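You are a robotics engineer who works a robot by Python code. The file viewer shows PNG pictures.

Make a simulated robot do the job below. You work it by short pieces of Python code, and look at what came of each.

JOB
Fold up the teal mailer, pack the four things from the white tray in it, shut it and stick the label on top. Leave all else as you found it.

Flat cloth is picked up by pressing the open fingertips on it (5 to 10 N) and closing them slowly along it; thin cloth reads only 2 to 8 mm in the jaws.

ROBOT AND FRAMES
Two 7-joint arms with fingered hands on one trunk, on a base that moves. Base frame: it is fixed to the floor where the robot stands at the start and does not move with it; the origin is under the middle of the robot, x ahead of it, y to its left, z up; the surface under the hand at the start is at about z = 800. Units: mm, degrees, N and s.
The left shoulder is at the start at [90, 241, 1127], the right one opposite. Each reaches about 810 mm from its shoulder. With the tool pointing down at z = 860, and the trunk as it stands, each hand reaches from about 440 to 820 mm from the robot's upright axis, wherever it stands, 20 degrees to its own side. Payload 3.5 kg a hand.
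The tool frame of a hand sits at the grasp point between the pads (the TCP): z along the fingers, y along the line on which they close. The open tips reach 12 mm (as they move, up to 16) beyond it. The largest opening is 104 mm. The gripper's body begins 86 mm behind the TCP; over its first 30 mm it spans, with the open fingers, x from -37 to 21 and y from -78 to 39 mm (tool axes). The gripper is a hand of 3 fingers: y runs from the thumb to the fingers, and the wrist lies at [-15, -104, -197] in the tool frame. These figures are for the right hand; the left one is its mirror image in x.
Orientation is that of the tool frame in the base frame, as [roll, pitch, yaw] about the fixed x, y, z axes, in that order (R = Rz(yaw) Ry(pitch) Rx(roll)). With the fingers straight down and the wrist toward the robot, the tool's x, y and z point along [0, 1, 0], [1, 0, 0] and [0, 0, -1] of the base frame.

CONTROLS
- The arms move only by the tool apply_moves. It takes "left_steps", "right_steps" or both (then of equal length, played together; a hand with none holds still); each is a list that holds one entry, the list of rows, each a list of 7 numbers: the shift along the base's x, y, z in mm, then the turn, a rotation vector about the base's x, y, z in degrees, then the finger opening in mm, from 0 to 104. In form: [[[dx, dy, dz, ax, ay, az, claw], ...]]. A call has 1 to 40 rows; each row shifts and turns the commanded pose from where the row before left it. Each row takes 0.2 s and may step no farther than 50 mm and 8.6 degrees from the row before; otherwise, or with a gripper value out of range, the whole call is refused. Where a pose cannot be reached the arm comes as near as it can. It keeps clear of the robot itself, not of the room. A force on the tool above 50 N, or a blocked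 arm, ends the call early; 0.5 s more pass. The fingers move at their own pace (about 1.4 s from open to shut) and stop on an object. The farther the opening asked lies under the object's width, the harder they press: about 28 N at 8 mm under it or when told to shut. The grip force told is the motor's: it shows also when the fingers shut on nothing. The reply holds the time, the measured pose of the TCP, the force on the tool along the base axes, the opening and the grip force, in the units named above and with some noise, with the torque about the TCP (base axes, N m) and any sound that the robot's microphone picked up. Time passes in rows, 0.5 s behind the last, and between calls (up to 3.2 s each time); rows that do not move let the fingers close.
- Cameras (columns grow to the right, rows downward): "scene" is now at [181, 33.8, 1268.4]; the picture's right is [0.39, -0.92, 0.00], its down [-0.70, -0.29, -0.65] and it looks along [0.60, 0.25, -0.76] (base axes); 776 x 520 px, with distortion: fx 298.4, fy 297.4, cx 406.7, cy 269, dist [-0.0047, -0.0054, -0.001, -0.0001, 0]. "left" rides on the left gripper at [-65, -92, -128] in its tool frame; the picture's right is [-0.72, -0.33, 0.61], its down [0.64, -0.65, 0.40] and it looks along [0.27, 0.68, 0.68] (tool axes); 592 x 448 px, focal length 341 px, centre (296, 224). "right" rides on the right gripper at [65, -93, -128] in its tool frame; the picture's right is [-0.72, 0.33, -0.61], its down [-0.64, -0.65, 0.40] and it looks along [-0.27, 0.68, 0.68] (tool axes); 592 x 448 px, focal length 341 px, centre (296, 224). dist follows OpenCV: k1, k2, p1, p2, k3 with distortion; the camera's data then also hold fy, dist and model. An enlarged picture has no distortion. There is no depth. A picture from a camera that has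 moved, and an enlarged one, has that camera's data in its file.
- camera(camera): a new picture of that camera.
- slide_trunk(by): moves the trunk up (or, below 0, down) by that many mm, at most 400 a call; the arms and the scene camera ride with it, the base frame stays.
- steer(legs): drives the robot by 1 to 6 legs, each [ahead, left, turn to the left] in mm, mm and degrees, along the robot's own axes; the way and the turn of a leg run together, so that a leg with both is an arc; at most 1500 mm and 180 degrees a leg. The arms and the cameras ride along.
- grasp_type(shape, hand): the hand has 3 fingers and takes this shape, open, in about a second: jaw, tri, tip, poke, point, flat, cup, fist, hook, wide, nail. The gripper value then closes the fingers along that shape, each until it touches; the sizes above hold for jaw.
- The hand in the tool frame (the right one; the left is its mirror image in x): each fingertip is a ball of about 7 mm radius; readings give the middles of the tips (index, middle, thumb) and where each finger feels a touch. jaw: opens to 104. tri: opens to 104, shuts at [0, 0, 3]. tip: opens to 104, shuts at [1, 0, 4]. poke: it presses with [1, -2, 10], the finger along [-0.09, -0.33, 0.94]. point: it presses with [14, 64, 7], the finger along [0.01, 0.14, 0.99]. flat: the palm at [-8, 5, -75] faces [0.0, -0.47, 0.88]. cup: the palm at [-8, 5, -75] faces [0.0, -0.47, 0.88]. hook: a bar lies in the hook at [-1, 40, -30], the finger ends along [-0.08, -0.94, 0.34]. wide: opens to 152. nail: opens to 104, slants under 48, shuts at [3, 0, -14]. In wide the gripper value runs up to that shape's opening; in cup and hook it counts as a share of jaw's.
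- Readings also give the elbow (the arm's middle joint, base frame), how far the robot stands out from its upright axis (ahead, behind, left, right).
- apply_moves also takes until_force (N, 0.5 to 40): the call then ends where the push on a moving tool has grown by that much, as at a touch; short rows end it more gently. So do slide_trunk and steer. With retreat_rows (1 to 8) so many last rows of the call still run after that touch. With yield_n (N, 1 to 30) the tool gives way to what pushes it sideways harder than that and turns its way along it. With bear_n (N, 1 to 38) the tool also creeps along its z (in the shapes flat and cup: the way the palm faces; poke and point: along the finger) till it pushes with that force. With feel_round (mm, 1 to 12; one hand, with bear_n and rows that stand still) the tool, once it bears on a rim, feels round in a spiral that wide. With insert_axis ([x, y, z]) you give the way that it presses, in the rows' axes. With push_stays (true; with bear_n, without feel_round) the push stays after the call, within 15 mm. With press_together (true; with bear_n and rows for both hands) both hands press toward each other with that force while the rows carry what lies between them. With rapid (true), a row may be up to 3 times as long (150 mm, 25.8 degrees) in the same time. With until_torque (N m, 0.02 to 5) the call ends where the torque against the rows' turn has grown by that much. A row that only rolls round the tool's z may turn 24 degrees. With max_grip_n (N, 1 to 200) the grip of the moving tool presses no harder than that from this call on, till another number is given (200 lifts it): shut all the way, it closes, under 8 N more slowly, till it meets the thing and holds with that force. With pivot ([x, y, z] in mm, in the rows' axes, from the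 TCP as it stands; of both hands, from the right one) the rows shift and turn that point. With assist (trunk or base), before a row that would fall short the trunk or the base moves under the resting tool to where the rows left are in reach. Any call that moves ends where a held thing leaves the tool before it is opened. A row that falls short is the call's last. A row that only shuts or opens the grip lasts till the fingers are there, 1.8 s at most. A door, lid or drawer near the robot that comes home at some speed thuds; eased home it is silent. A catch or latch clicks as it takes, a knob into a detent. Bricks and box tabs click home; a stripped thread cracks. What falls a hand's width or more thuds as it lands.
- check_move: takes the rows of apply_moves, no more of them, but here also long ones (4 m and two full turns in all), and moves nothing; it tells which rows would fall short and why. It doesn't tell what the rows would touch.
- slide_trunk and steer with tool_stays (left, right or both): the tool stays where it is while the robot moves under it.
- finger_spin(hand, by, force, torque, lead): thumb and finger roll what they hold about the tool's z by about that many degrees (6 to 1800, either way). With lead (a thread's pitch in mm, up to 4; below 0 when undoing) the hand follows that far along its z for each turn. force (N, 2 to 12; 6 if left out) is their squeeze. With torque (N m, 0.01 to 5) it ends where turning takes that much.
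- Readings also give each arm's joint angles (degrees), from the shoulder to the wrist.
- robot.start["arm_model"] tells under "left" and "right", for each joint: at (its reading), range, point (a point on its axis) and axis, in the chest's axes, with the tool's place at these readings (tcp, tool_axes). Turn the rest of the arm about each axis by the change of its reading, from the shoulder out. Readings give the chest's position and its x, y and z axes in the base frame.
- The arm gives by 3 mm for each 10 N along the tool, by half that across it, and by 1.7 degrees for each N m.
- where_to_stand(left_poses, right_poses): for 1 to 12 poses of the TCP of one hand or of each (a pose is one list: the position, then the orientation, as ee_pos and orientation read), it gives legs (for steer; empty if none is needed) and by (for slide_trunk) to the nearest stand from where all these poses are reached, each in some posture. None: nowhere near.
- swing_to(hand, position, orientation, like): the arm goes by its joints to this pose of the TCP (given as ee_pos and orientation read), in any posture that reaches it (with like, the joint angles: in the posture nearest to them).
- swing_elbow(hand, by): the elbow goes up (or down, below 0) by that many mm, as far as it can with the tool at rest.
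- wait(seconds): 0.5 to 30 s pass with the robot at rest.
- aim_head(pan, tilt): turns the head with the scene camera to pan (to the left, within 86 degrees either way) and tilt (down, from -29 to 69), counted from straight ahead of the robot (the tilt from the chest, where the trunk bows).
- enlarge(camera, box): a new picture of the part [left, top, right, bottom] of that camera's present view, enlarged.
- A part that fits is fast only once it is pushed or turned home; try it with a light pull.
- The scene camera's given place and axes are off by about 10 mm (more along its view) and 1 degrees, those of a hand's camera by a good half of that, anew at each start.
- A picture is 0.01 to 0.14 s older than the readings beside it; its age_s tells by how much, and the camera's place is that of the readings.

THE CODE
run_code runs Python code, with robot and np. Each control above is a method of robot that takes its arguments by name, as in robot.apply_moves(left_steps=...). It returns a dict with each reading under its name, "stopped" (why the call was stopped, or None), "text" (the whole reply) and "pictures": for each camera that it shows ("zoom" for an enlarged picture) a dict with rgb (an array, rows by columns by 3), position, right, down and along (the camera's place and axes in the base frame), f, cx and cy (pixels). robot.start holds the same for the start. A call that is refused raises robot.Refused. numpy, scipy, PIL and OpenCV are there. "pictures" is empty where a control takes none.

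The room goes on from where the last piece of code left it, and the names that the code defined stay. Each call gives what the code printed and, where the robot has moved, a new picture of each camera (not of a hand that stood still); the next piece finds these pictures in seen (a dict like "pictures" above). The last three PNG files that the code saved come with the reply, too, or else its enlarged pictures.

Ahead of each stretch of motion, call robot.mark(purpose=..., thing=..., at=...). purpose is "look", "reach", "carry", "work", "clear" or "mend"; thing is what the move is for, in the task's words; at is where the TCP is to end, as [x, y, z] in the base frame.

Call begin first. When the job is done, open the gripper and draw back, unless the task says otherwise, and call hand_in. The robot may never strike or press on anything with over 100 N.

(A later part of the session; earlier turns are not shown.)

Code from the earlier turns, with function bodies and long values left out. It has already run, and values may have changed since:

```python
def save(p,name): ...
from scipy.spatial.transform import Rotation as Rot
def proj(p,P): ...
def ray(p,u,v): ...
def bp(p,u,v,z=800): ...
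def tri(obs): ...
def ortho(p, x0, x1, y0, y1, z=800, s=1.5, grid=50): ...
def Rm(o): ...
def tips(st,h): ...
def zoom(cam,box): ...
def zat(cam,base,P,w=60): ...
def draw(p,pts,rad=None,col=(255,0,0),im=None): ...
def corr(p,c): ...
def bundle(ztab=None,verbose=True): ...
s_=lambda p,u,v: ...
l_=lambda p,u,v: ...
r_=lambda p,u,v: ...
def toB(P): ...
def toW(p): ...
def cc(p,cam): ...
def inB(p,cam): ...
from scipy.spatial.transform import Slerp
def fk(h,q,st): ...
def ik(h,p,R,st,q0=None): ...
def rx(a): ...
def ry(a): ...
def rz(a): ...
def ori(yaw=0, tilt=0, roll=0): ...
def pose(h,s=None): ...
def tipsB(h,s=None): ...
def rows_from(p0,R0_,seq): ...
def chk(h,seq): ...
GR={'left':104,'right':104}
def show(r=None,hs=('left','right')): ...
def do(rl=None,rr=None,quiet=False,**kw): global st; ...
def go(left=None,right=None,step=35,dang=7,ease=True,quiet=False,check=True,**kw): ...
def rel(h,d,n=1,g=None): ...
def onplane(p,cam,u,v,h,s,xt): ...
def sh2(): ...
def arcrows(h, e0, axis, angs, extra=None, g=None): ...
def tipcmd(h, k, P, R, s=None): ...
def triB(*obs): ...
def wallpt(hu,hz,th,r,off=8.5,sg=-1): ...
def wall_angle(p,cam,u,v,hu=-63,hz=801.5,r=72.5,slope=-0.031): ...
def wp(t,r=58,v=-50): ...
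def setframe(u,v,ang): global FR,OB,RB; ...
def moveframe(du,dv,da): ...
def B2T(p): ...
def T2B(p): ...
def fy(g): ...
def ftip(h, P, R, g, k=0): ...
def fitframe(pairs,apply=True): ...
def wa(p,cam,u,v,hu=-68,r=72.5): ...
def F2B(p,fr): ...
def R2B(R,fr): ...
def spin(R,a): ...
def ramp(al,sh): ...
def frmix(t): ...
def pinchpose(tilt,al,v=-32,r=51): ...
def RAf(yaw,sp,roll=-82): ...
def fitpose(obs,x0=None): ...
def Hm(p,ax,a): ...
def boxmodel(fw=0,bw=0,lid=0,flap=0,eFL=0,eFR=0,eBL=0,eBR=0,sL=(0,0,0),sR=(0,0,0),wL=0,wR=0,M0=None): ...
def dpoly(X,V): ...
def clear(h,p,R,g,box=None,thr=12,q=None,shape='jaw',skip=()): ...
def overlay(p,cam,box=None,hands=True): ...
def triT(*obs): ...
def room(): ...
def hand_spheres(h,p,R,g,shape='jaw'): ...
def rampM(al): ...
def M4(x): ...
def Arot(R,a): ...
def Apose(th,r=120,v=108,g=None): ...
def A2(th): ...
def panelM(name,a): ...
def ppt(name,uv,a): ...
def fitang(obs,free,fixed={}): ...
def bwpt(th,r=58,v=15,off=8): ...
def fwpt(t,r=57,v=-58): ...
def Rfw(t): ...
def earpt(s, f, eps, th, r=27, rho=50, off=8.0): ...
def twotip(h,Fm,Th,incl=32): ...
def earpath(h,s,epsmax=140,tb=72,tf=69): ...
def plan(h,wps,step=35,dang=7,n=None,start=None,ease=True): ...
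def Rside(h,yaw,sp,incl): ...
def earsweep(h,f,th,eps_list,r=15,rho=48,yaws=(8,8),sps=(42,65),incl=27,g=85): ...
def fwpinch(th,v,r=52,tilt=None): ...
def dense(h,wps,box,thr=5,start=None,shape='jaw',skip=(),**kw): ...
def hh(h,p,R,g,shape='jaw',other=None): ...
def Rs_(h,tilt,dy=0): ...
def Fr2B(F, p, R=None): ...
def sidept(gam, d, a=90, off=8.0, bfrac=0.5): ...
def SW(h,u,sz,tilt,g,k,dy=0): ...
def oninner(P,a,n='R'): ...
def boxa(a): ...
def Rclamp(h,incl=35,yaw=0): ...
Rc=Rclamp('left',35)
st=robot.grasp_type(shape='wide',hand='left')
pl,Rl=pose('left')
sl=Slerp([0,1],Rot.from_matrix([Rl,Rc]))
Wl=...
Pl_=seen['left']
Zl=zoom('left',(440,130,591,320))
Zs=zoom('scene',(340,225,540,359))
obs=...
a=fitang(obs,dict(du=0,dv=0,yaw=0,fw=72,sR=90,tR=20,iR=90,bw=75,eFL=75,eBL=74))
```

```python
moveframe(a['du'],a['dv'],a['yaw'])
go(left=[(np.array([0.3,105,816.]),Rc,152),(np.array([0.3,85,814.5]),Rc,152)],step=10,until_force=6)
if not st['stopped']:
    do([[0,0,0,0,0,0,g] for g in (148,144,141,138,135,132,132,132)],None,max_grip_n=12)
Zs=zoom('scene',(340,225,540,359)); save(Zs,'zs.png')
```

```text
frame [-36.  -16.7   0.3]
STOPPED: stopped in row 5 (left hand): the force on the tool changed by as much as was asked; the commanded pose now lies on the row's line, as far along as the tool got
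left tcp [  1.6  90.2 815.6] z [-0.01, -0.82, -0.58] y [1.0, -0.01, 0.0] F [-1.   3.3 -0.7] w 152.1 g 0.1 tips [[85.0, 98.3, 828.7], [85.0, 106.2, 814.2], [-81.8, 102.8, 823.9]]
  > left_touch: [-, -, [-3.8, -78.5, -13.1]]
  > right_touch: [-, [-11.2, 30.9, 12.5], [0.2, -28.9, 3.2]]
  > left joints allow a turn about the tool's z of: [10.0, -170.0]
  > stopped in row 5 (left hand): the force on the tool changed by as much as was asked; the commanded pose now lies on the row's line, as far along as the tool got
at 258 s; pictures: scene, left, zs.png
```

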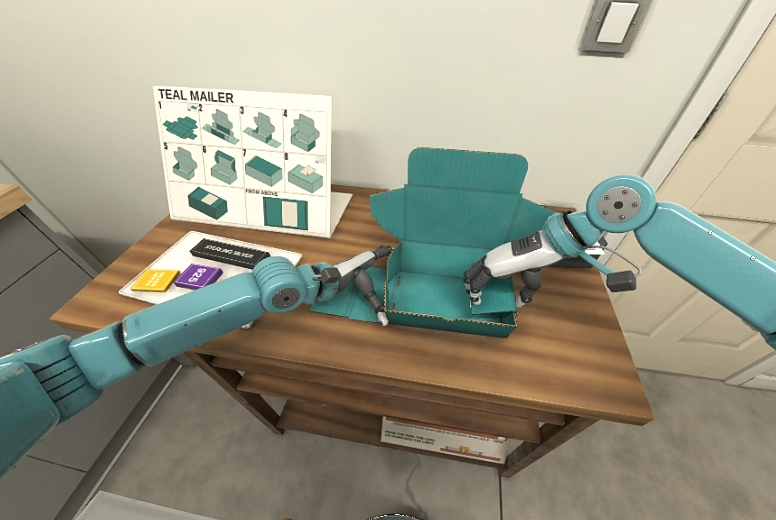

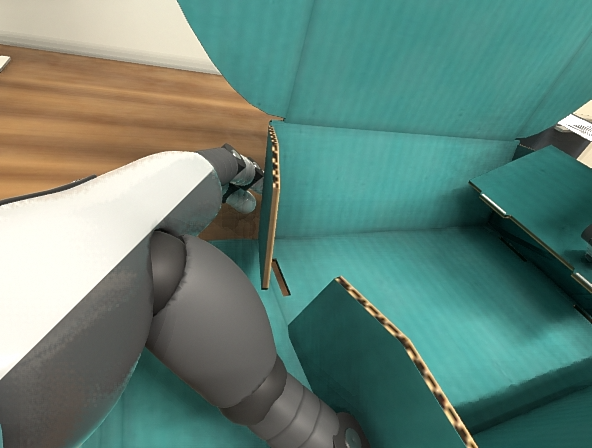

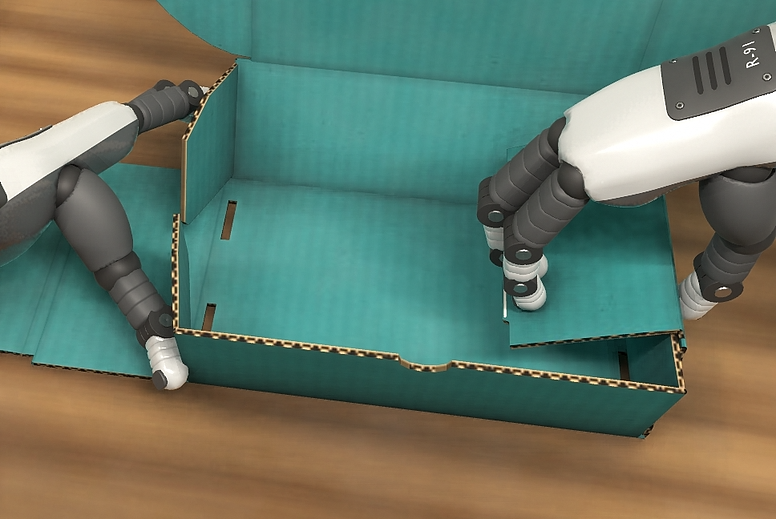

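```python
Pl_=seen['left']
print('thumb joint',triB(s_(Zs,160,322),l_(Pl_,347,430)))
pl,Rl=pose('left')
go(left=[(pl+[-4.5,0,0],Rl,152),(pl+[-4.5,-11,-0.5],Rl,152)],step=5,until_force=4)
Zs=zoom('scene',(340,225,540,359)); save(Zs,'zs.png')
```

```text
thumb joint (array([-59.7, 112.3, 835. ]), [2.8, 2.8])
STOPPED: stopped in row 4 (left hand): the force on the tool changed by as much as was asked; the commanded pose now lies on the row's line, as far along as the tool got
left tcp [ -4.2  89.8 815.7] z [-0.01, -0.82, -0.58] y [1.0, -0.01, 0.0] F [-1.   2.8 -0.6] w 152.1 g 0.0 tips [[79.2, 97.9, 828.8], [79.1, 105.7, 814.2], [-88.2, 102.5, 824.8]]
  > left_touch: [[-9.6, 74.8, -22.7], -, [-3.1, -76.1, -14.6]]
  > right_touch: [-, [-12.0, 33.7, 12.8], [0.6, -28.4, 3.0]]
  > left joints allow a turn about the tool's z of: [10.0, -180.0]
  > stopped in row 4 (left hand): the force on the tool changed by as much as was asked; the commanded pose now lies on the row's line, as far along as the tool got
at 259 s; pictures: scene, left, zs.png
```

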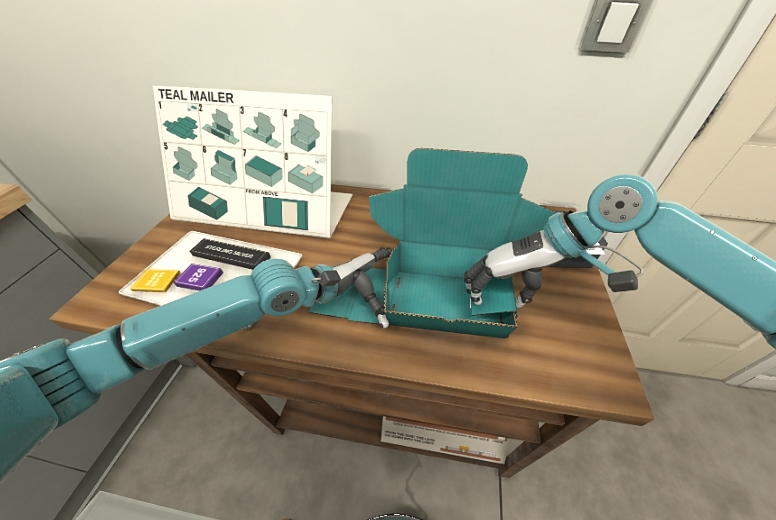

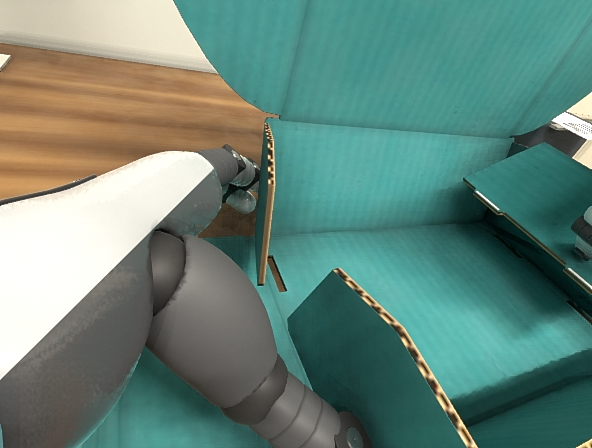

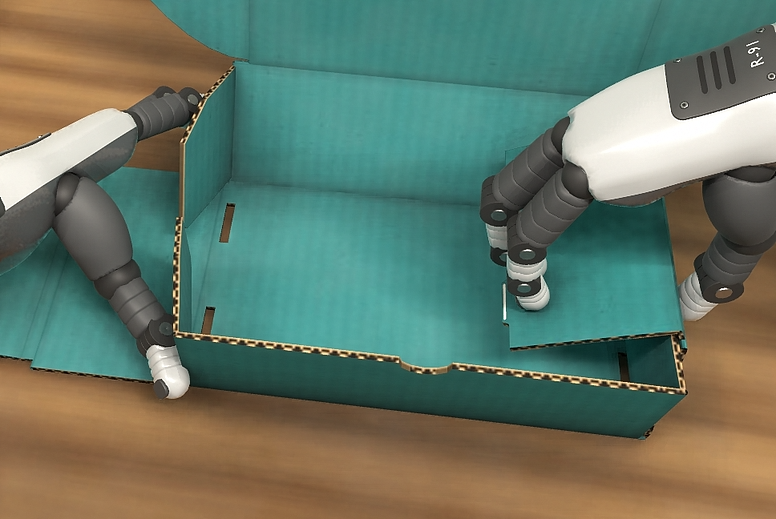

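```python
pl,Rl=pose('left'); zc=Rl[:,2]
rows=[]
for g in (148,145,142,139,136):
    rows+=rel('left',-zc*1.0,1,g=g)
rows+=rel('left',(0,0,0),3,g=136)
do(rows,None,max_grip_n=14); show(hs=('right',))
print(st['left_fingertips'])
Zs=zoom('scene',(340,225,540,359)); save(Zs,'zs.png')
```

```text
left tcp [ -1.1  94.7 818. ] z [0.0, -0.82, -0.58] y [1.0, 0.0, 0.0] F [3.2 4.6 1.5] w 131.0 g 4.5 tips [[69.1, 97.0, 825.6], [70.1, 105.6, 812.4], [-64.1, 97.0, 818.2]]
  > left_mean force: [2.95, 4.34, 0.49]
  > left_touch: [[-9.1, 63.5, -18.9], -, [-3.6, -70.1, 4.4]]
  > right_mean force: [-1.51, -4.79, 2.44]
  > right_touch: [-, [-15.1, 30.2, 11.0], [0.0, -27.9, 2.9]]
  > left joints allow a turn about the tool's z of: [10.0, -180.0]
right tcp [-37.1 -86.8 868.2] z [0.01, -0.0, -1.0] y [-0.0, 1.0, -0.0] F [-1.6 -4.9  2. ] w 50.7 g 0.1 tips [[-43.4, -53.5, 864.6], [-25.9, -56.6, 865.2], [-36.7, -120.8, 866.2]]
  > left_mean force: [2.95, 4.34, 0.49]
  > left_touch: [[-9.1, 63.5, -18.9], -, [-3.6, -70.1, 4.4]]
  > right_mean force: [-1.51, -4.79, 2.44]
  > right_touch: [-, [-15.1, 30.2, 11.0], [0.0, -27.9, 2.9]]
  > left joints allow a turn about the tool's z of: [10.0, -180.0]
[[-5.0, 70.2, -6.1], [10.7, 71.2, -5.5], [1.3, -63.0, -2.2]]
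at 261 s; pictures: scene, left, zs.png
```

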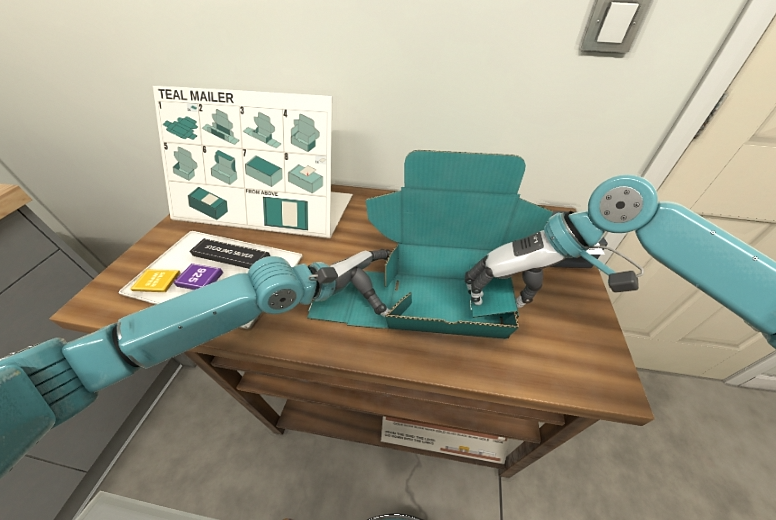

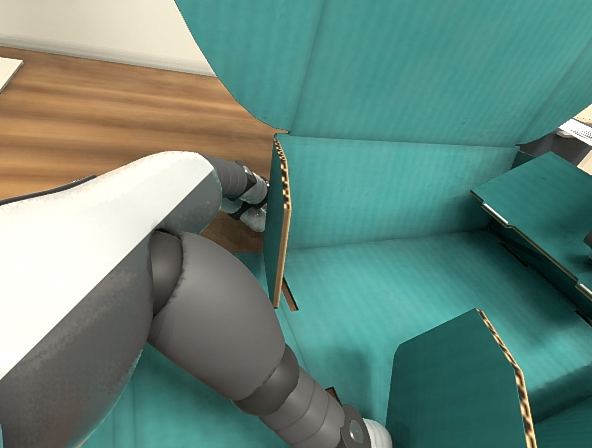

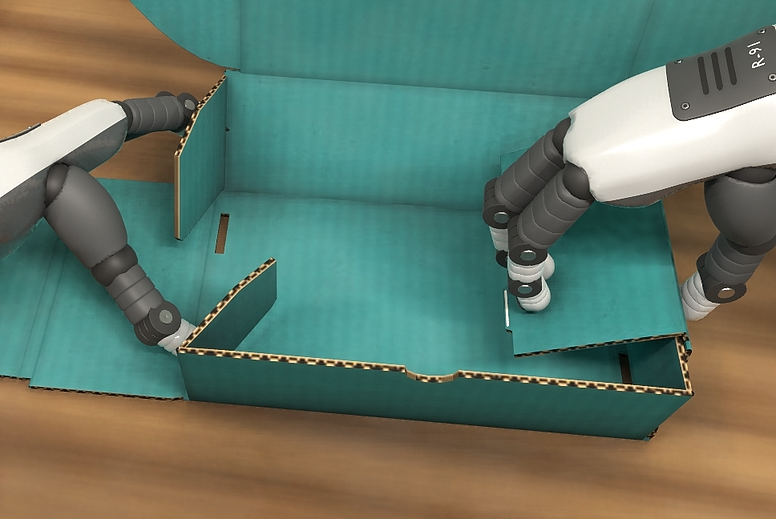

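```python
pl,Rl=pose('left')
Re=Rclamp('left',18,2)
robot.mark(purpose="mend",thing="left ears of the teal mailer: press them down to stand both walls upright",at=[float(x) for x in toW((-8,135,905))])
Wl=[(pl+[0,32,8],Rl,138),(np.array([-8,142,875.]),Rclamp('left',25,1),138),(np.array([-8,135,905.]),Re,138)]
print(robot.check_move(left_steps=[plan('left',Wl+[(np.array([-8,100,880.]),Re,100)],step=40,dang=8,ease=False)])['text'])
go(left=Wl,step=25,dang=6)
st=robot.grasp_type(shape='tip',hand='left'); GR['left']=104; show(); print(st['left_fingertips'])
Zs=zoom('scene',(340,225,540,359)); save(Zs,'zs.png')
```

```text
every row is in reach
left fingertips at the last pose, as now bent (base frame): [[648.0, 301.0, 886.0], [648.0, 305.0, 871.0], [514.0, 323.0, 879.0]]
left tcp [-10.6 133.4 904.9] z [0.03, -0.95, -0.3] y [1.0, 0.03, -0.01] F [ 0.8  0.2 -1.7] w 138.0 g 0.1 tips [[65.5, 143.5, 911.9], [64.8, 145.8, 895.6], [-88.1, 138.5, 907.9]]
  > left_touch: [[-8.5, 79.2, -5.5], -, -]
  > right_touch: [-, [-13.5, 28.7, 11.0], [0.7, -27.9, 3.2]]
  > left joints allow a turn about the tool's z of: [0.0, 0.0]
left tcp [ -8.3 136.3 905.2] z [0.04, -0.95, -0.3] y [1.0, 0.04, -0.0] F [ 3.1  4.1 -0.1] w 98.3 g 0.1 tips [[53.2, 138.0, 905.6], [-13.4, 180.6, 910.3], [-68.4, 132.8, 905.1]]
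right tcp [-36.1 -85.5 869.8] z [0.01, -0.0, -1.0] y [0.0, 1.0, -0.0] F [-1.  -2.1  3.6] w 50.9 g 0.0 tips [[-42.3, -52.1, 866.2], [-25.3, -54.0, 865.2], [-36.2, -119.6, 867.3]]
  > left_touch: [[-3.0, 68.1, 3.9], -, -]
  > right_touch: [-, [-13.6, 31.2, 12.1], [0.4, -27.1, 2.8]]
[[-0.6, 61.6, 0.5], [8.6, -3.3, -44.0], [-0.2, -60.1, 1.1]]
at 264 s; pictures: scene, left, zs.png
```

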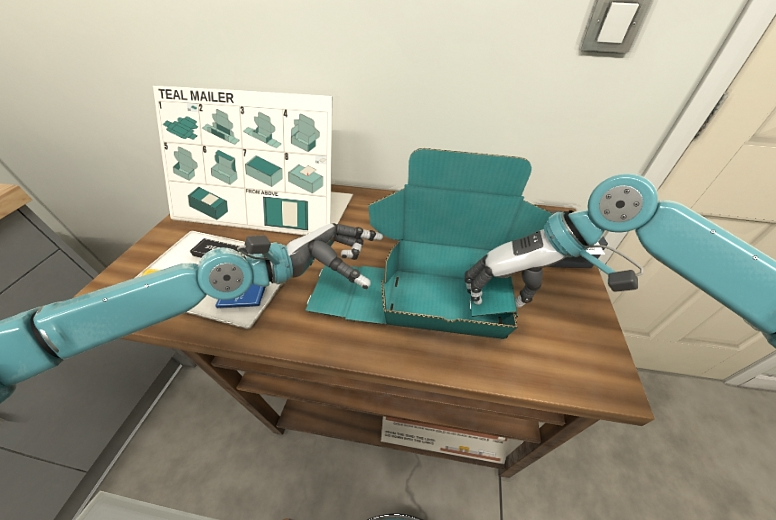

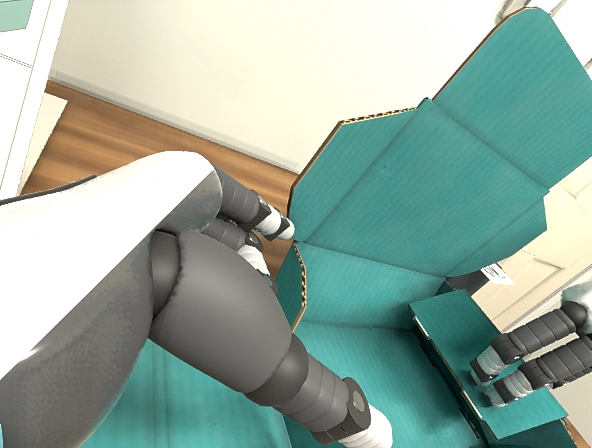

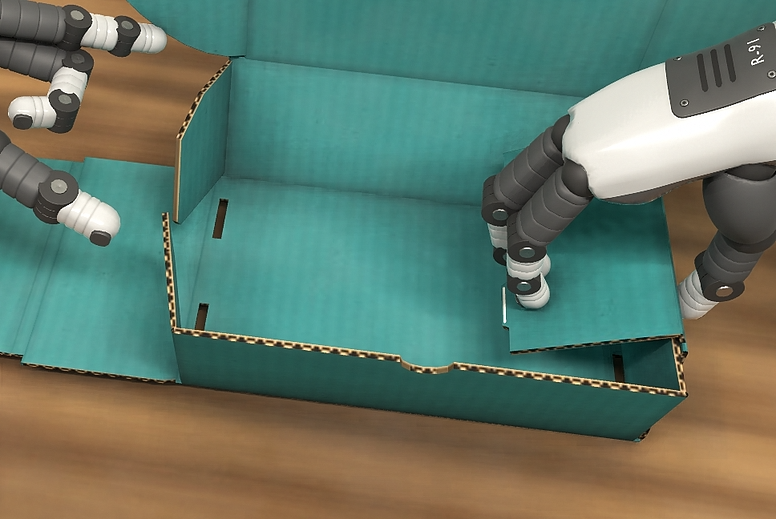

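```python
Pl_=seen['left']
Zl=zoom('left',(230,180,430,331)); save(Zl,'zl.png')
Za=zoom('scene',(362,225,452,330)); save(Za,'za.png')
Zb=zoom('scene',(350,130,570,277)); save(Zb,'zb.png')
print(st['left_joint angles'], [j['range'] for j in robot.start['arm_model']['left']['joints']] if 'joints' in robot.start['arm_model']['left'] else robot.start['arm_model']['left'].keys())
```

```text
[45.7, 57.7, -54.7, 110.0, 87.7, -10.8, 50.7] dict_keys(['at', 'range', 'point', 'axis', 'slides', 'tcp', 'tool_axes'])
at 265 s; pictures: zl.png, za.png, zb.png
```

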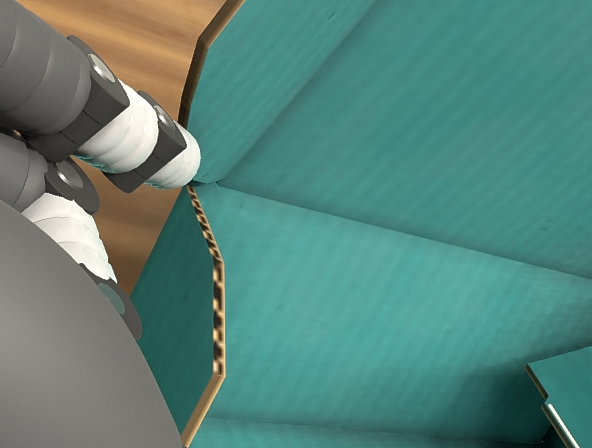

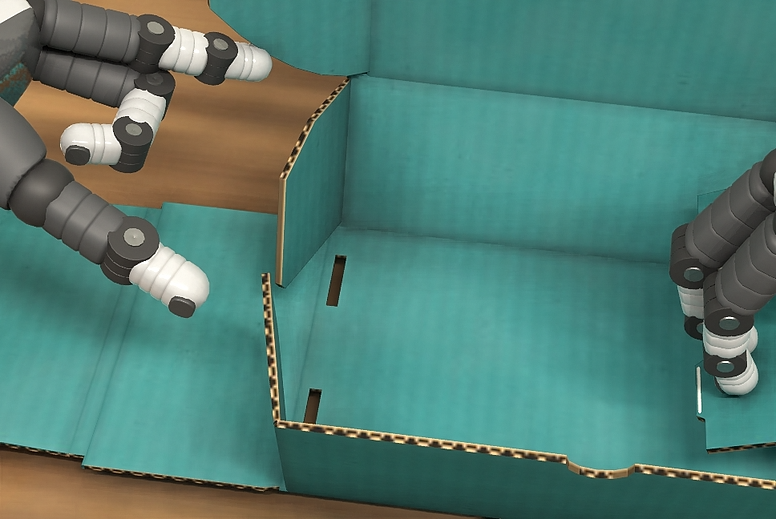

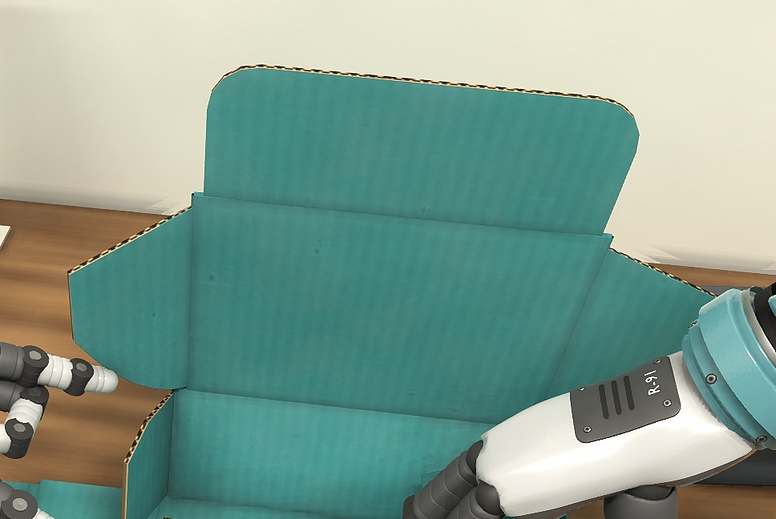

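```python
st=robot.wait(seconds=0.5); show(); print(st['left_fingertips'],robot.start['arm_model']['left']['range'])
obs=[('base',(48.5,102.3),s_(Za,340,256)),('base',(21,102.3),s_(Za,332,306)),('base',(-21,102.3),s_(Za,315,390)),('base',(-21,-102.3),s_(Zs,618,355)),('base',(-68,108),s_(Za,282,489)),('base',(-68,-108),s_(Zs,637,440)),('base',(67,105),s_(Za,343,226)),
('front',(-140,106),s_(Za,277,424)),('front',(-140,-106),s_(Zs,685,395)),('front',(-140,12),s_(Za,568,459)),('front',(-140,-12),s_(Za,634,468)),
('back',(140,106),s_(Za,349,76)),('back',(140,106),l_(Zl,193,183)),
('eFL',(-121,167),s_(Za,266,274)),('eBL',(121,167),l_(Zl,221,376)),('eBL',(70,167),s_(Za,280,286)),('eBL',(121,167),s_(Za,283,177)),
('innerR',(60.5,-260),l_(Zl,528,366)),('innerR',(-60.5,-260),s_(Zs,510,351)),('innerR',(-64,-188),s_(Zs,683,335)),
('wingL',(239,162),s_(Zb,69,273)),('wingL',(239,162),l_(Pl_,341,121)),('wingL',(197,162),l_(Pl_,292,186)),('lid',(269,98),s_(Zb,194,194)),('lid',(269,98),l_(Pl_,426,99)),('lid',(269,-98),s_(Zb,611,236)),('lid',(269,-98),l_(Pl_,549,190))]
a=fitang(obs,dict(du=0,dv=0,yaw=0,fw=72,sR=90,tR=20,iR=90,bw=75,eFL=75,eBL=74,wL=20,lid=14))
for o in [(s_(Za,346,80),l_(Zl,192,187)),(s_(Za,312,124),l_(Zl,219,262)),(s_(Za,283,177),l_(Zl,221,376))]:
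    P,e=triB(*o); print(P,e,(np.linalg.inv(panelM('eBL',a))@np.r_[P,1])[:3])
for uv in [(145,114),(156,131),(174,147),(197,162)]: print(ppt('wingL',uv,a))
```

```text
left tcp [ -8.8 136.1 905.3] z [0.04, -0.95, -0.31] y [1.0, 0.04, -0.0] F [ 1.3  2.1 -0.2] w 104.1 g 0.2 tips [[49.4, 135.7, 904.7], [-13.4, 183.4, 910.7], [-68.7, 131.7, 905.2]]
right tcp [-36.1 -85.8 869.7] z [0.01, -0.0, -1.0] y [0.0, 1.0, -0.0] F [-0.8 -3.1  2.4] w 51.5 g 0.1 tips [[-42.2, -52.5, 866.0], [-24.4, -53.0, 865.7], [-36.2, -120.0, 867.2]]
  > left_mean force: [1.48, 2.51, -0.87]
  > left_touch: [[-4.0, 64.7, 4.9], -, -]
  > right_mean force: [-2.01, -2.39, 3.34]
  > right_touch: [-, [-12.8, 31.8, 12.7], [-0.2, -27.2, 3.2]]
[[-0.2, 58.2, 2.6], [9.4, -2.8, -46.8], [-0.5, -60.0, 2.1]] [[-66.0, 170.0], [-23.0, 147.0], [-147.0, 147.0], [2.0, 144.0], [-164.0, 164.0], [-115.0, 115.0], [-172.0, 172.0]]
{'du': -1.5, 'dv': -3.5, 'yaw': 0.5, 'fw': 73.7, 'sR': 89.7, 'tR': 36.4, 'iR': 79.2, 'bw': 75.2, 'eFL': 75.2, 'eBL': 71.3, 'wL': 27.0, 'lid': 16.9} res [ 4.7  3.5  3.3  1.6  2.   1.8  3.9  1.7  1.   3.8  1.1  2.9  3.4  2.   8.7  1.7  1.8  1.6  0.3  0.7  0.1 10.4  7.2  1.8 11.2  1.4  3.1]
[ 75.8 106.  876.5] [1.0, 1.0] [143.6 115.5 801. ]
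[ 42.6 113.4 882.1] [1.3, 1.3] [140.6 149.7 804.4]
[ 15.7 119.6 877.1] [0.1, 0.1] [128.8 175.1 806.2]
[ 76.  109.2 875.3]
[ 67.8 124.3 886. ]
[ 59.7 138.5 903.8]
[ 52.  151.8 926.5]
at 265 s; pictures: scene, left
```

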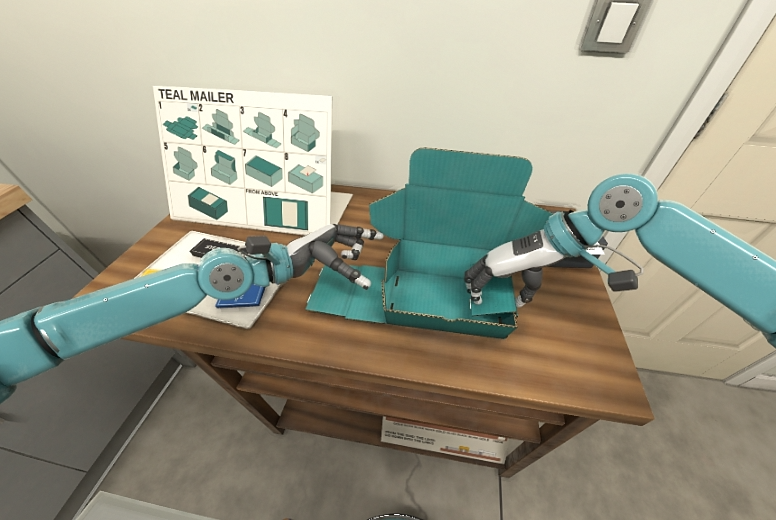

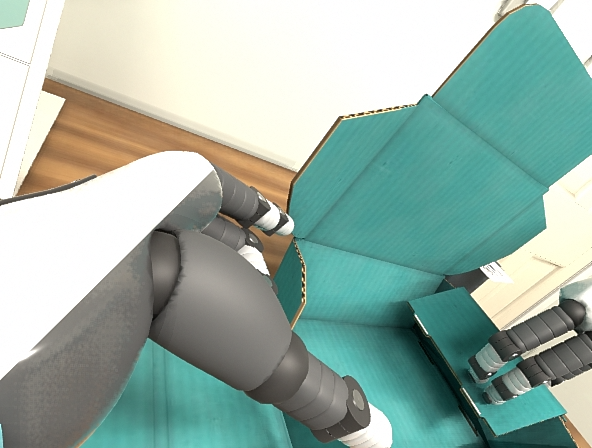

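```python
pl,Rl=pose('left'); Re=Rclamp('left',20,0)
Wl=[(pl+[-1,7,-10],Rl,104),(np.array([-6,128,894.]),Re,104)]
go(left=Wl,step=8,dang=3); show(hs=('right',)); print(st['left_fingertips'])
Za=zoom('scene',(362,225,452,330)); save(Za,'za.png')
Zs=zoom('scene',(340,225,540,359)); save(Zs,'zs.png')
```

```text
left tcp [ -3.9 127.1 893.3] z [-0.0, -0.94, -0.34] y [1.0, -0.0, 0.01] F [ 1.2  2.7 -0.7] w 100.6 g 0.0 tips [[54.3, 124.4, 892.9], [-6.6, 174.3, 900.5], [-63.9, 125.1, 892.7]]
  > left_touch: [[-4.2, 65.3, 4.5], -, -]
  > right_touch: [-, [-6.8, 30.5, 12.4], [-0.2, -26.4, 2.8]]
  > left joints allow a turn about the tool's z of: [0.0, 0.0]
right tcp [-36.9 -86.3 869.1] z [0.0, -0.01, -1.0] y [0.0, 1.0, -0.01] F [-0.2 -2.7  2.6] w 51.1 g 0.0 tips [[-43.1, -53.0, 865.4], [-26.5, -53.9, 865.0], [-36.9, -120.4, 866.7]]
  > left_touch: [[-4.2, 65.3, 4.5], -, -]
  > right_touch: [-, [-6.8, 30.5, 12.4], [-0.2, -26.4, 2.8]]
  > left joints allow a turn about the tool's z of: [0.0, 0.0]
[[-0.2, 58.2, 2.6], [9.4, -2.8, -46.8], [-0.5, -60.0, 2.1]]
at 267 s; pictures: scene, left, za.png, zs.png
```

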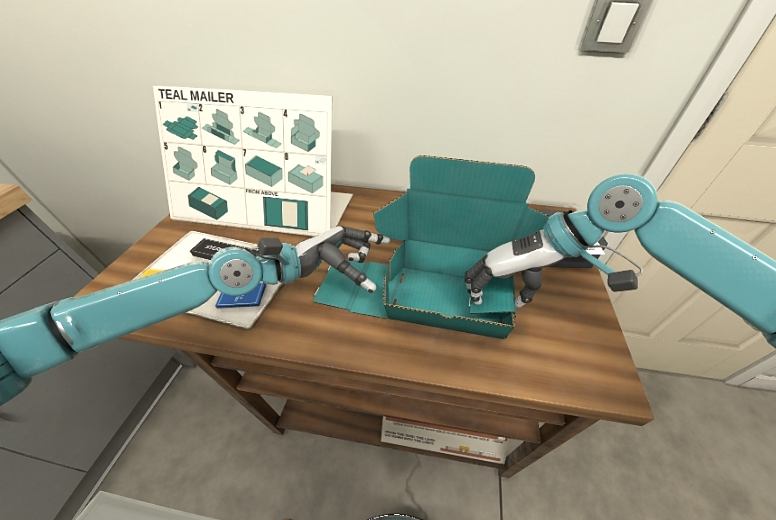

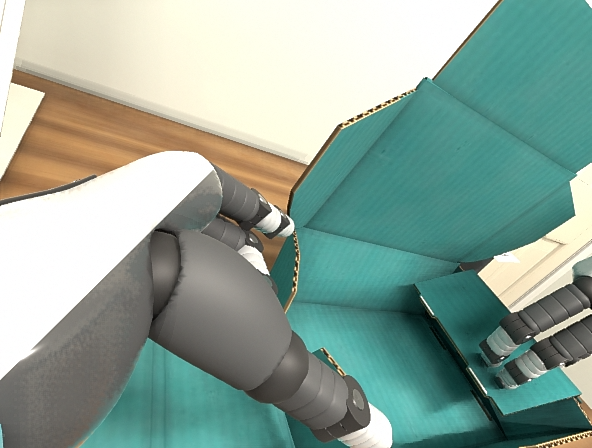

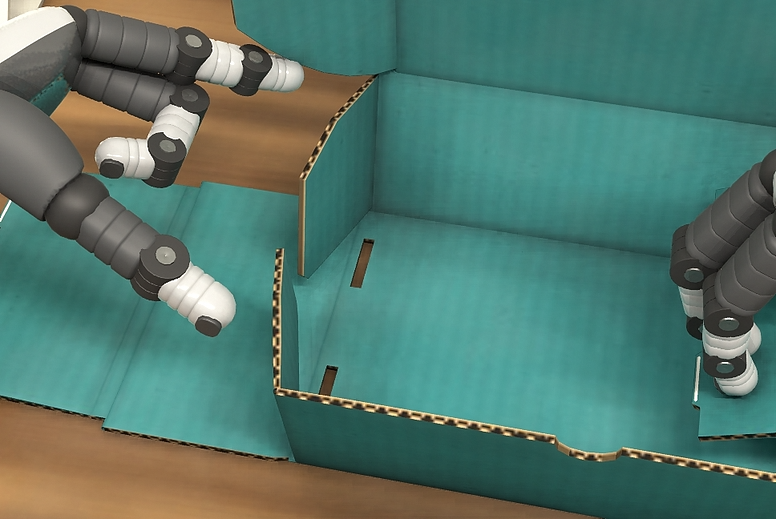

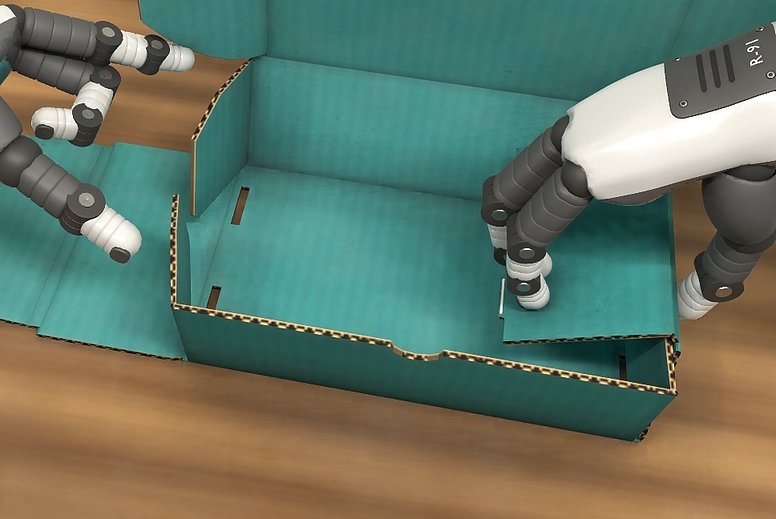

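```python
pl,Rl=pose('left'); Re=Rclamp('left',22,0)
Wl=[(pl+[0,14,0],Rl,104),(pl+[0,27,-3],Re,98)]
go(left=Wl,step=10,dang=3); show(hs=('right',)); print(st['left_fingertips'])
Za=zoom('scene',(362,225,452,330)); save(Za,'za.png')
Zs=zoom('scene',(340,225,540,359)); save(Zs,'zs.png')
```

```text
left tcp [ -5.  152.5 889.6] z [-0.0, -0.93, -0.37] y [1.0, -0.01, 0.0] F [-0.3  0.5 -0.2] w 95.6 g 0.1 tips [[49.5, 148.3, 888.2], [-7.6, 199.5, 898.2], [-61.6, 150.0, 888.8]]
  > right_touch: [-, [-6.5, 32.1, 12.0], [-1.0, -25.8, 3.3]]
  > left joints allow a turn about the tool's z of: [0.0, 0.0]
right tcp [-36.9 -85.8 869.3] z [0.01, -0.0, -1.0] y [0.0, 1.0, -0.0] F [ 0.2 -0.2  2.6] w 50.2 g 0.0 tips [[-43.1, -52.5, 865.7], [-25.9, -52.9, 864.7], [-36.3, -118.7, 866.3]]
  > right_touch: [-, [-6.5, 32.1, 12.0], [-1.0, -25.8, 3.3]]
  > left joints allow a turn about the tool's z of: [0.0, 0.0]
[[0.0, 54.6, 4.3], [9.4, -2.8, -46.8], [-0.5, -56.6, 2.9]]
at 268 s; pictures: scene, left, za.png, zs.png
```

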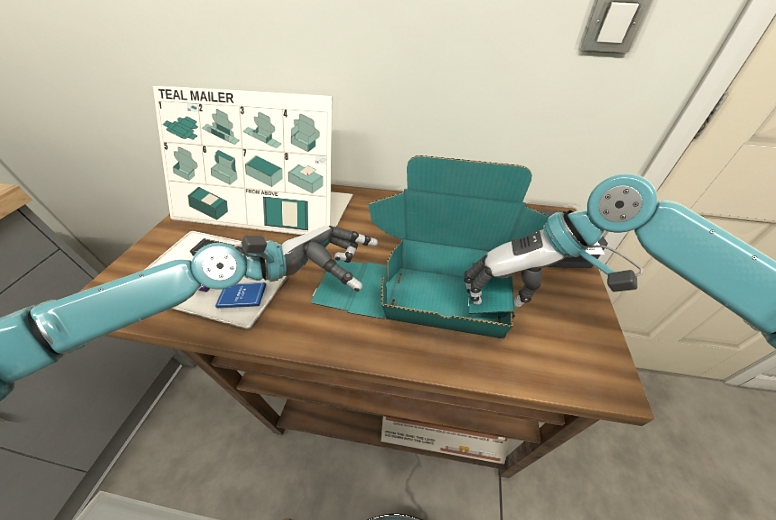

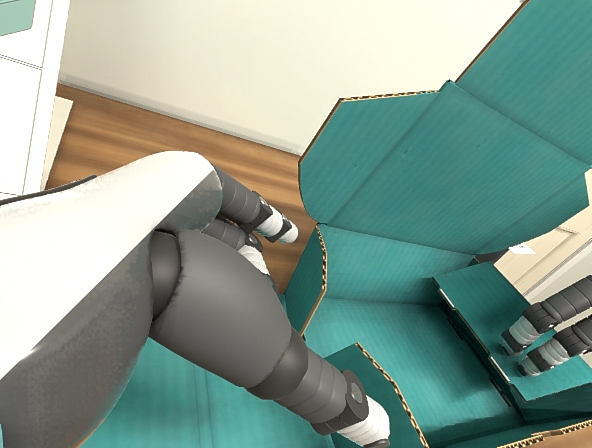

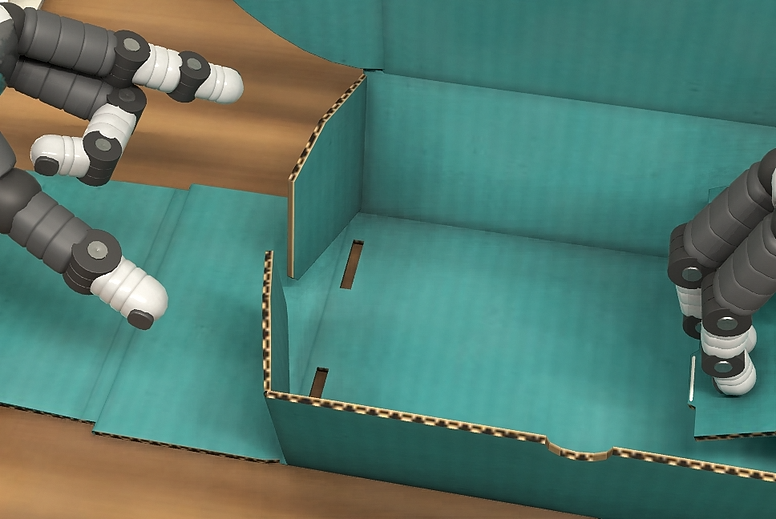

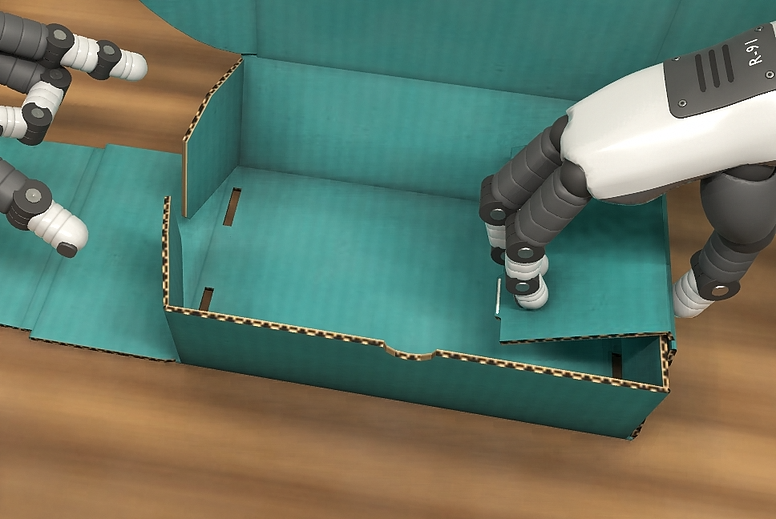

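```python
Pl_=seen['left']
obs=[('base',(48.5,102.3),s_(Za,358,241)),('base',(21,102.3),s_(Za,346,289)),('base',(-21,102.3),s_(Za,323,369)),('base',(-21,-102.3),s_(Zs,616,353)),('base',(-68,108),s_(Za,283,463)),('base',(-68,-108),s_(Zs,631,439)),('base',(67,105),s_(Za,361,212)),('base',(-68,182),s_(Za,95,433)),('base',(68,182),s_(Za,191,185)),
('front',(-140,106),s_(Za,268,394)),('front',(-140,-106),s_(Zs,668,390)),('front',(-140,12),s_(Za,547,438)),('front',(-140,-12),s_(Za,614,450)),
('back',(140,106),s_(Za,365,70)),('back',(140,106),l_(Pl_,317,224)),
('eFL',(-121,167),s_(Za,269,251)),('eFL',(-121,167),l_(Pl_,358,344)),('eBL',(121,167),l_(Pl_,324,291)),('eBL',(70,167),s_(Za,291,277)),('eBL',(121,167),s_(Za,291,180)),
('innerR',(60.5,-260),l_(Pl_,433,279)),('innerR',(-60.5,-260),s_(Zs,501,341)),('innerR',(-64,-188),s_(Zs,669,334)),
('wingL',(239,162),l_(Pl_,340,99)),('wingL',(197,162),l_(Pl_,301,161)),('lid',(269,98),l_(Pl_,450,80))]
a=fitang(obs,dict(du=0,dv=0,yaw=0,fw=72,sR=90,tR=20,iR=90,bw=75,eFL=75,eBL=74,wL=0,lid=14))
for uv in [(145,114),(156,131),(174,147),(197,162)]: print(ppt('wingL',uv,a))
for rho in (0,15,25,37): print(rho,ppt('eFL',(-(137.5-2.5*rho/37),106+rho),a),ppt('eBL',(137.5-2.5*rho/37,106+rho),a))
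```

```text
{'du': 3.3, 'dv': -3.1, 'yaw': -2.0, 'fw': 75.0, 'sR': 90.4, 'tR': 35.4, 'iR': 79.7, 'bw': 80.2, 'eFL': 76.3, 'eBL': 73.5, 'wL': 11.7, 'lid': 18.0} res [0.4 0.4 0.4 0.9 0.5 0.7 0.7 0.9 0.9 0.7 1.2 0.7 1.3 0.2 0.4 2.4 1.5 1.4 2.6 1.  1.5 1.3 0.5 2.4 2.8 3.4]
[ 83.1 107.8 876.4]
[ 78.7 124.6 886.8]
[ 73.4 140.4 904.1]
[ 67.7 155.3 926.4]
0 [-78.5 105.  868.3] [ 86.2  99.3 869.6]
15 [-64.  108.1 871.1] [ 72.  104.1 871. ]
25 [-54.4 110.1 872.9] [ 62.6 107.2 872. ]
37 [-42.8 112.6 875.2] [ 51.2 111.  873.2]
at 268 s; pictures: none, as the robot has not moved
```

```python
moveframe(a['du'],a['dv'],a['yaw'])
Re=rx(0)@ry(0.8)@Rclamp('left',24,0)
print(Re.round(3))
robot.mark(purpose="work",thing="left ears: draw them together to stand the front and back walls upright",at=[float(x) for x in toW((0,109,875))])
go(left=[(np.array([-3,125,892.]),Re,95),(np.array([-3,109,888.]),Re,95)],step=14,dang=3,quiet=True)
do(rel('left',(0,0,-12),8),None,until_force=4)
print(st['left_fingertips'])
Za=zoom('scene',(362,225,452,330)); save(Za,'za.png')
```

```text
frame [-32.6 -19.8  -1.7]
[[-0.   1.  -0. ]
 [ 0.4  0.  -0.9]
 [-0.9 -0.  -0.4]]
left tcp [ -4.7 108.9 877.9] z [-0.01, -0.91, -0.41] y [1.0, 0.0, -0.02] F [-1.8 -0.3  3.5] w 90.7 g 0.1 tips [[48.5, 105.1, 875.8], [-7.4, 155.4, 888.6], [-61.1, 104.8, 879.6]]
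  > left_touch: [[5.0, 53.7, -5.3], -, [3.2, -53.6, -1.1]]
  > right_touch: [-, [-6.0, 32.3, 13.1], [-0.5, -27.6, 3.3]]
  > left joints allow a turn about the tool's z of: [0.0, -170.0]
[[-0.9, 53.2, 4.0], [9.4, -2.8, -46.8], [-1.9, -56.5, 3.4]]
at 272 s; pictures: scene, left, za.png
```

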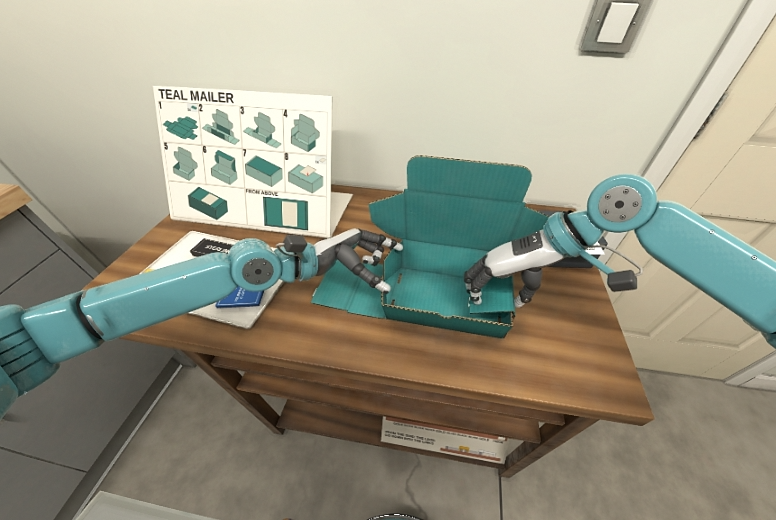

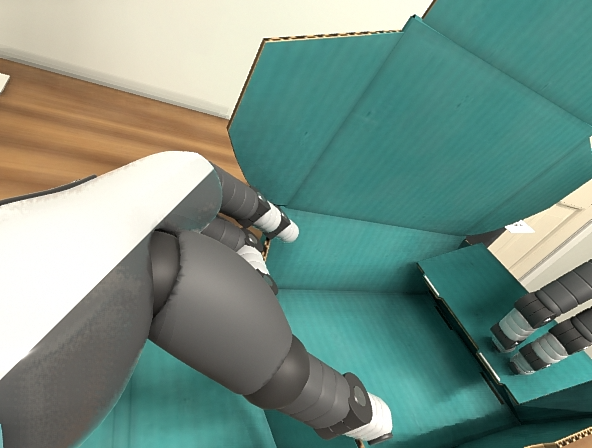

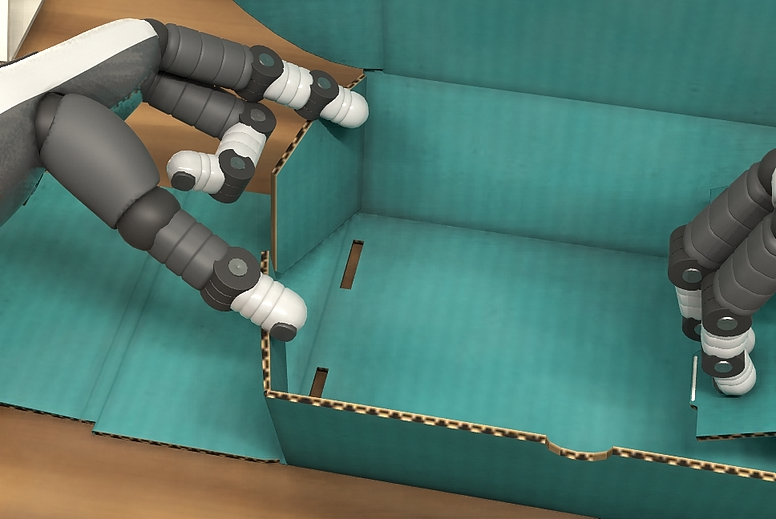

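```python
rows=rel('left',(0,0,-1.2),1,g=95)
for g in (90,85,80,75,70,65,61,58): rows+=rel('left',(4.5/8,-3/8,-5.0/8),1,g=g)
rows+=rel('left',(0,0,0),3,g=58)
do(rows,None,max_grip_n=14,until_force=15); show(hs=('right',)); print(st['left_fingertips'])
Zs=zoom('scene',(340,225,540,359)); save(Zs,'zs.png')
```

```text
STOPPED: stopped in row 3 (left hand): the held thing left the tool; the commanded pose is now the measured one
left tcp [ -3.3 108.  874. ] z [-0.01, -0.91, -0.41] y [1.0, 0.0, -0.03] F [-0.8 -0.7  0.7] w 30.1 g 14.3 tips [[24.9, 102.5, 872.5], [-7.4, 161.5, 889.5], [-31.6, 102.8, 874.0]]
  > right_touch: [-, [-6.5, 31.0, 12.9], [-0.4, -27.8, 2.3]]
  > left joints allow a turn about the tool's z of: [0.0, -170.0]
  > stopped in row 3 (left hand): the held thing left the tool; the commanded pose is now the measured one
STOPPED: stopped in row 3 (left hand): the held thing left the tool; the commanded pose is now the measured one
right tcp [-37.2 -84.  869. ] z [0.01, 0.0, -1.0] y [-0.04, 1.0, -0.0] F [-1.6 -0.7  2.1] w 50.5 g 0.0 tips [[-44.6, -51.0, 865.5], [-27.4, -51.4, 865.0], [-36.0, -116.6, 866.3]]
  > right_touch: [-, [-6.5, 31.0, 12.9], [-0.4, -27.8, 2.3]]
  > left joints allow a turn about the tool's z of: [0.0, -170.0]
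  > stopped in row 3 (left hand): the held thing left the tool; the commanded pose is now the measured one
[[-1.7, 28.2, 5.4], [8.1, -4.4, -55.1], [-1.4, -28.3, 5.0]]
at 273 s; pictures: scene, left, zs.png
```

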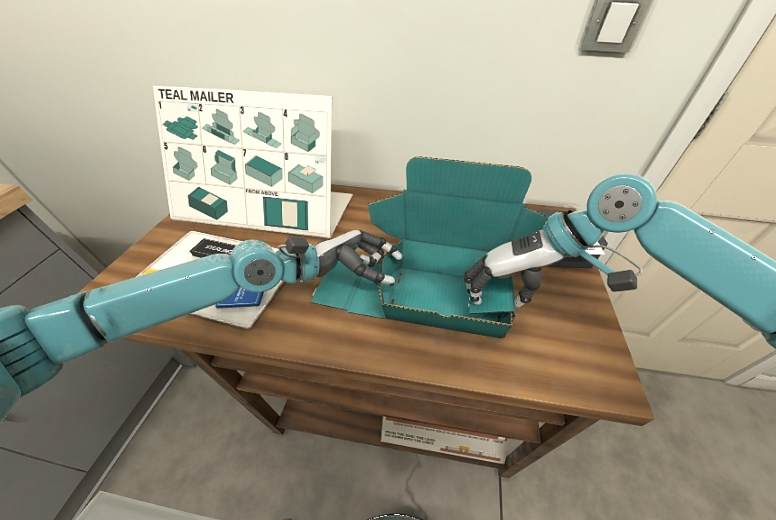

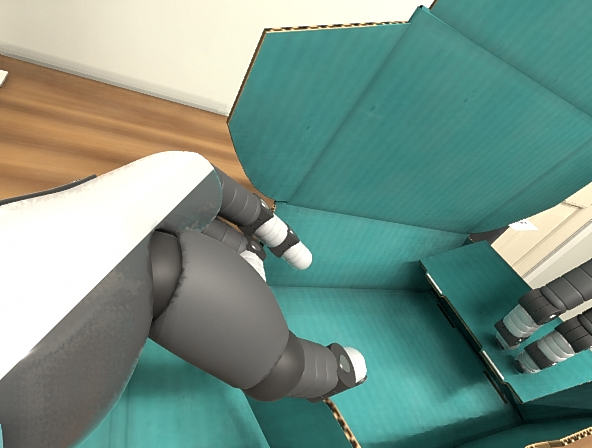

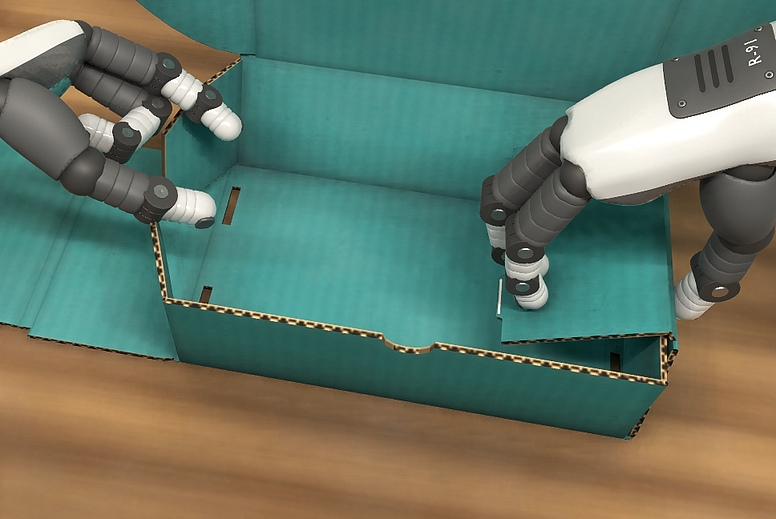

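```python
Pl_=seen['left']
Za=zoom('scene',(362,225,452,330)); save(Za,'za.png')
Zl=zoom('left',(200,170,480,447)); save(Zl,'zl.png')
Zb=zoom('scene',(350,130,570,277))
obs=[('base',(48.5,102.3),s_(Zs,237,187)),('base',(21,102.3),s_(Zs,228,224)),('base',(-21,102.3),s_(Zs,207,287)),('base',(-21,-102.3),s_(Zs,616,353)),('base',(-68,108),s_(Zs,177,361)),('base',(-68,-108),s_(Zs,629,438)),('base',(67,105),s_(Zs,239,165)),
('front',(-140,106),s_(Zs,164,299)),('front',(-140,-106),s_(Zs,666,381)),('front',(-140,12),s_(Zs,383,335)),('front',(-140,-12),s_(Zs,435,344)),
('back',(140,106),s_(Zs,242,56)),('back',(140,106),l_(Pl_,276,202)),('lid',(269,98),l_(Pl_,422,7)),('wingL',(239,162),l_(Pl_,265,30)),('wingL',(197,162),l_(Pl_,228,122))]
a=fitang(obs,dict(du=0,dv=0,yaw=0,fw=72,bw=75,wL=0,lid=14))
print(st['text'])
```

```text
{'du': 0.5, 'dv': 0.5, 'yaw': -0.4, 'fw': 77.4, 'bw': 83.3, 'wL': 10.6, 'lid': 16.2} res [0.3 0.7 1.3 0.4 1.  1.  1.2 0.7 1.4 0.6 1.5 0.8 1.2 1.7 2.3 2.1]
time_s: 273.2
left_ee_pos: [590.9, 313.8, 874.0]
left_orientation: [-176.1, 65.6, 80.2]
left_ft_force: [-0.9, -0.5, 0.7]
left_ft_torque: [-0.01, -0.01, 0.01]
left_grip_width: 30.1
left_grip_force: 14.3
left_shape: tip
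left_fingertips: [[-1.7, 28.2, 5.4], [8.1, -4.4, -55.1], [-1.4, -28.3, 5.0]]
left_joint angles: [53.7, 51.3, -62.6, 104.0, 80.8, -16.6, 54.0]
left_elbow: [366.1, 740.7, 978.6]
right_ee_pos: [513.1, 135.0, 869.0]
right_orientation: [-180.0, 0.3, 168.5]
right_ft_force: [-1.7, -0.3, 2.1]
right_ft_torque: [0.01, 0.01, 0.04]
right_grip_width: 50.5
right_grip_force: 0.0
right_shape: jaw
right_fingertips: [[6.3, 33.3, 3.5], [-10.9, 32.3, 4.1], [0.0, -32.6, 2.7]]
right_touch: [-, [-6.5, 31.0, 12.9], [-0.4, -27.8, 2.3]]
right_joint angles: [75.2, 38.4, -64.4, 96.4, 93.3, -71.0, -39.9]
right_elbow: [279.8, -127.4, 1025.3]
left joints allow a turn about the tool's z of: [0.0, -170.0]
trunk travel left (down, up): [-224.0, 530.0]
robot x, y, heading: [41.2, 337.1, -11.2]
stands out: [592.0, 240.0, 534.0, 482.0]
chest position: [109.5, 320.2, 1132.1]
chest axes: [[0.962, -0.1903, -0.196], [0.194, 0.981, 0.0], [0.1922, -0.0381, 0.9806]]
head pan, tilt: [8.0, 47.1]
stopped in row 3 (left hand): the held thing left the tool; the commanded pose is now the measured one
at 274 s; pictures: za.png, zl.png
```

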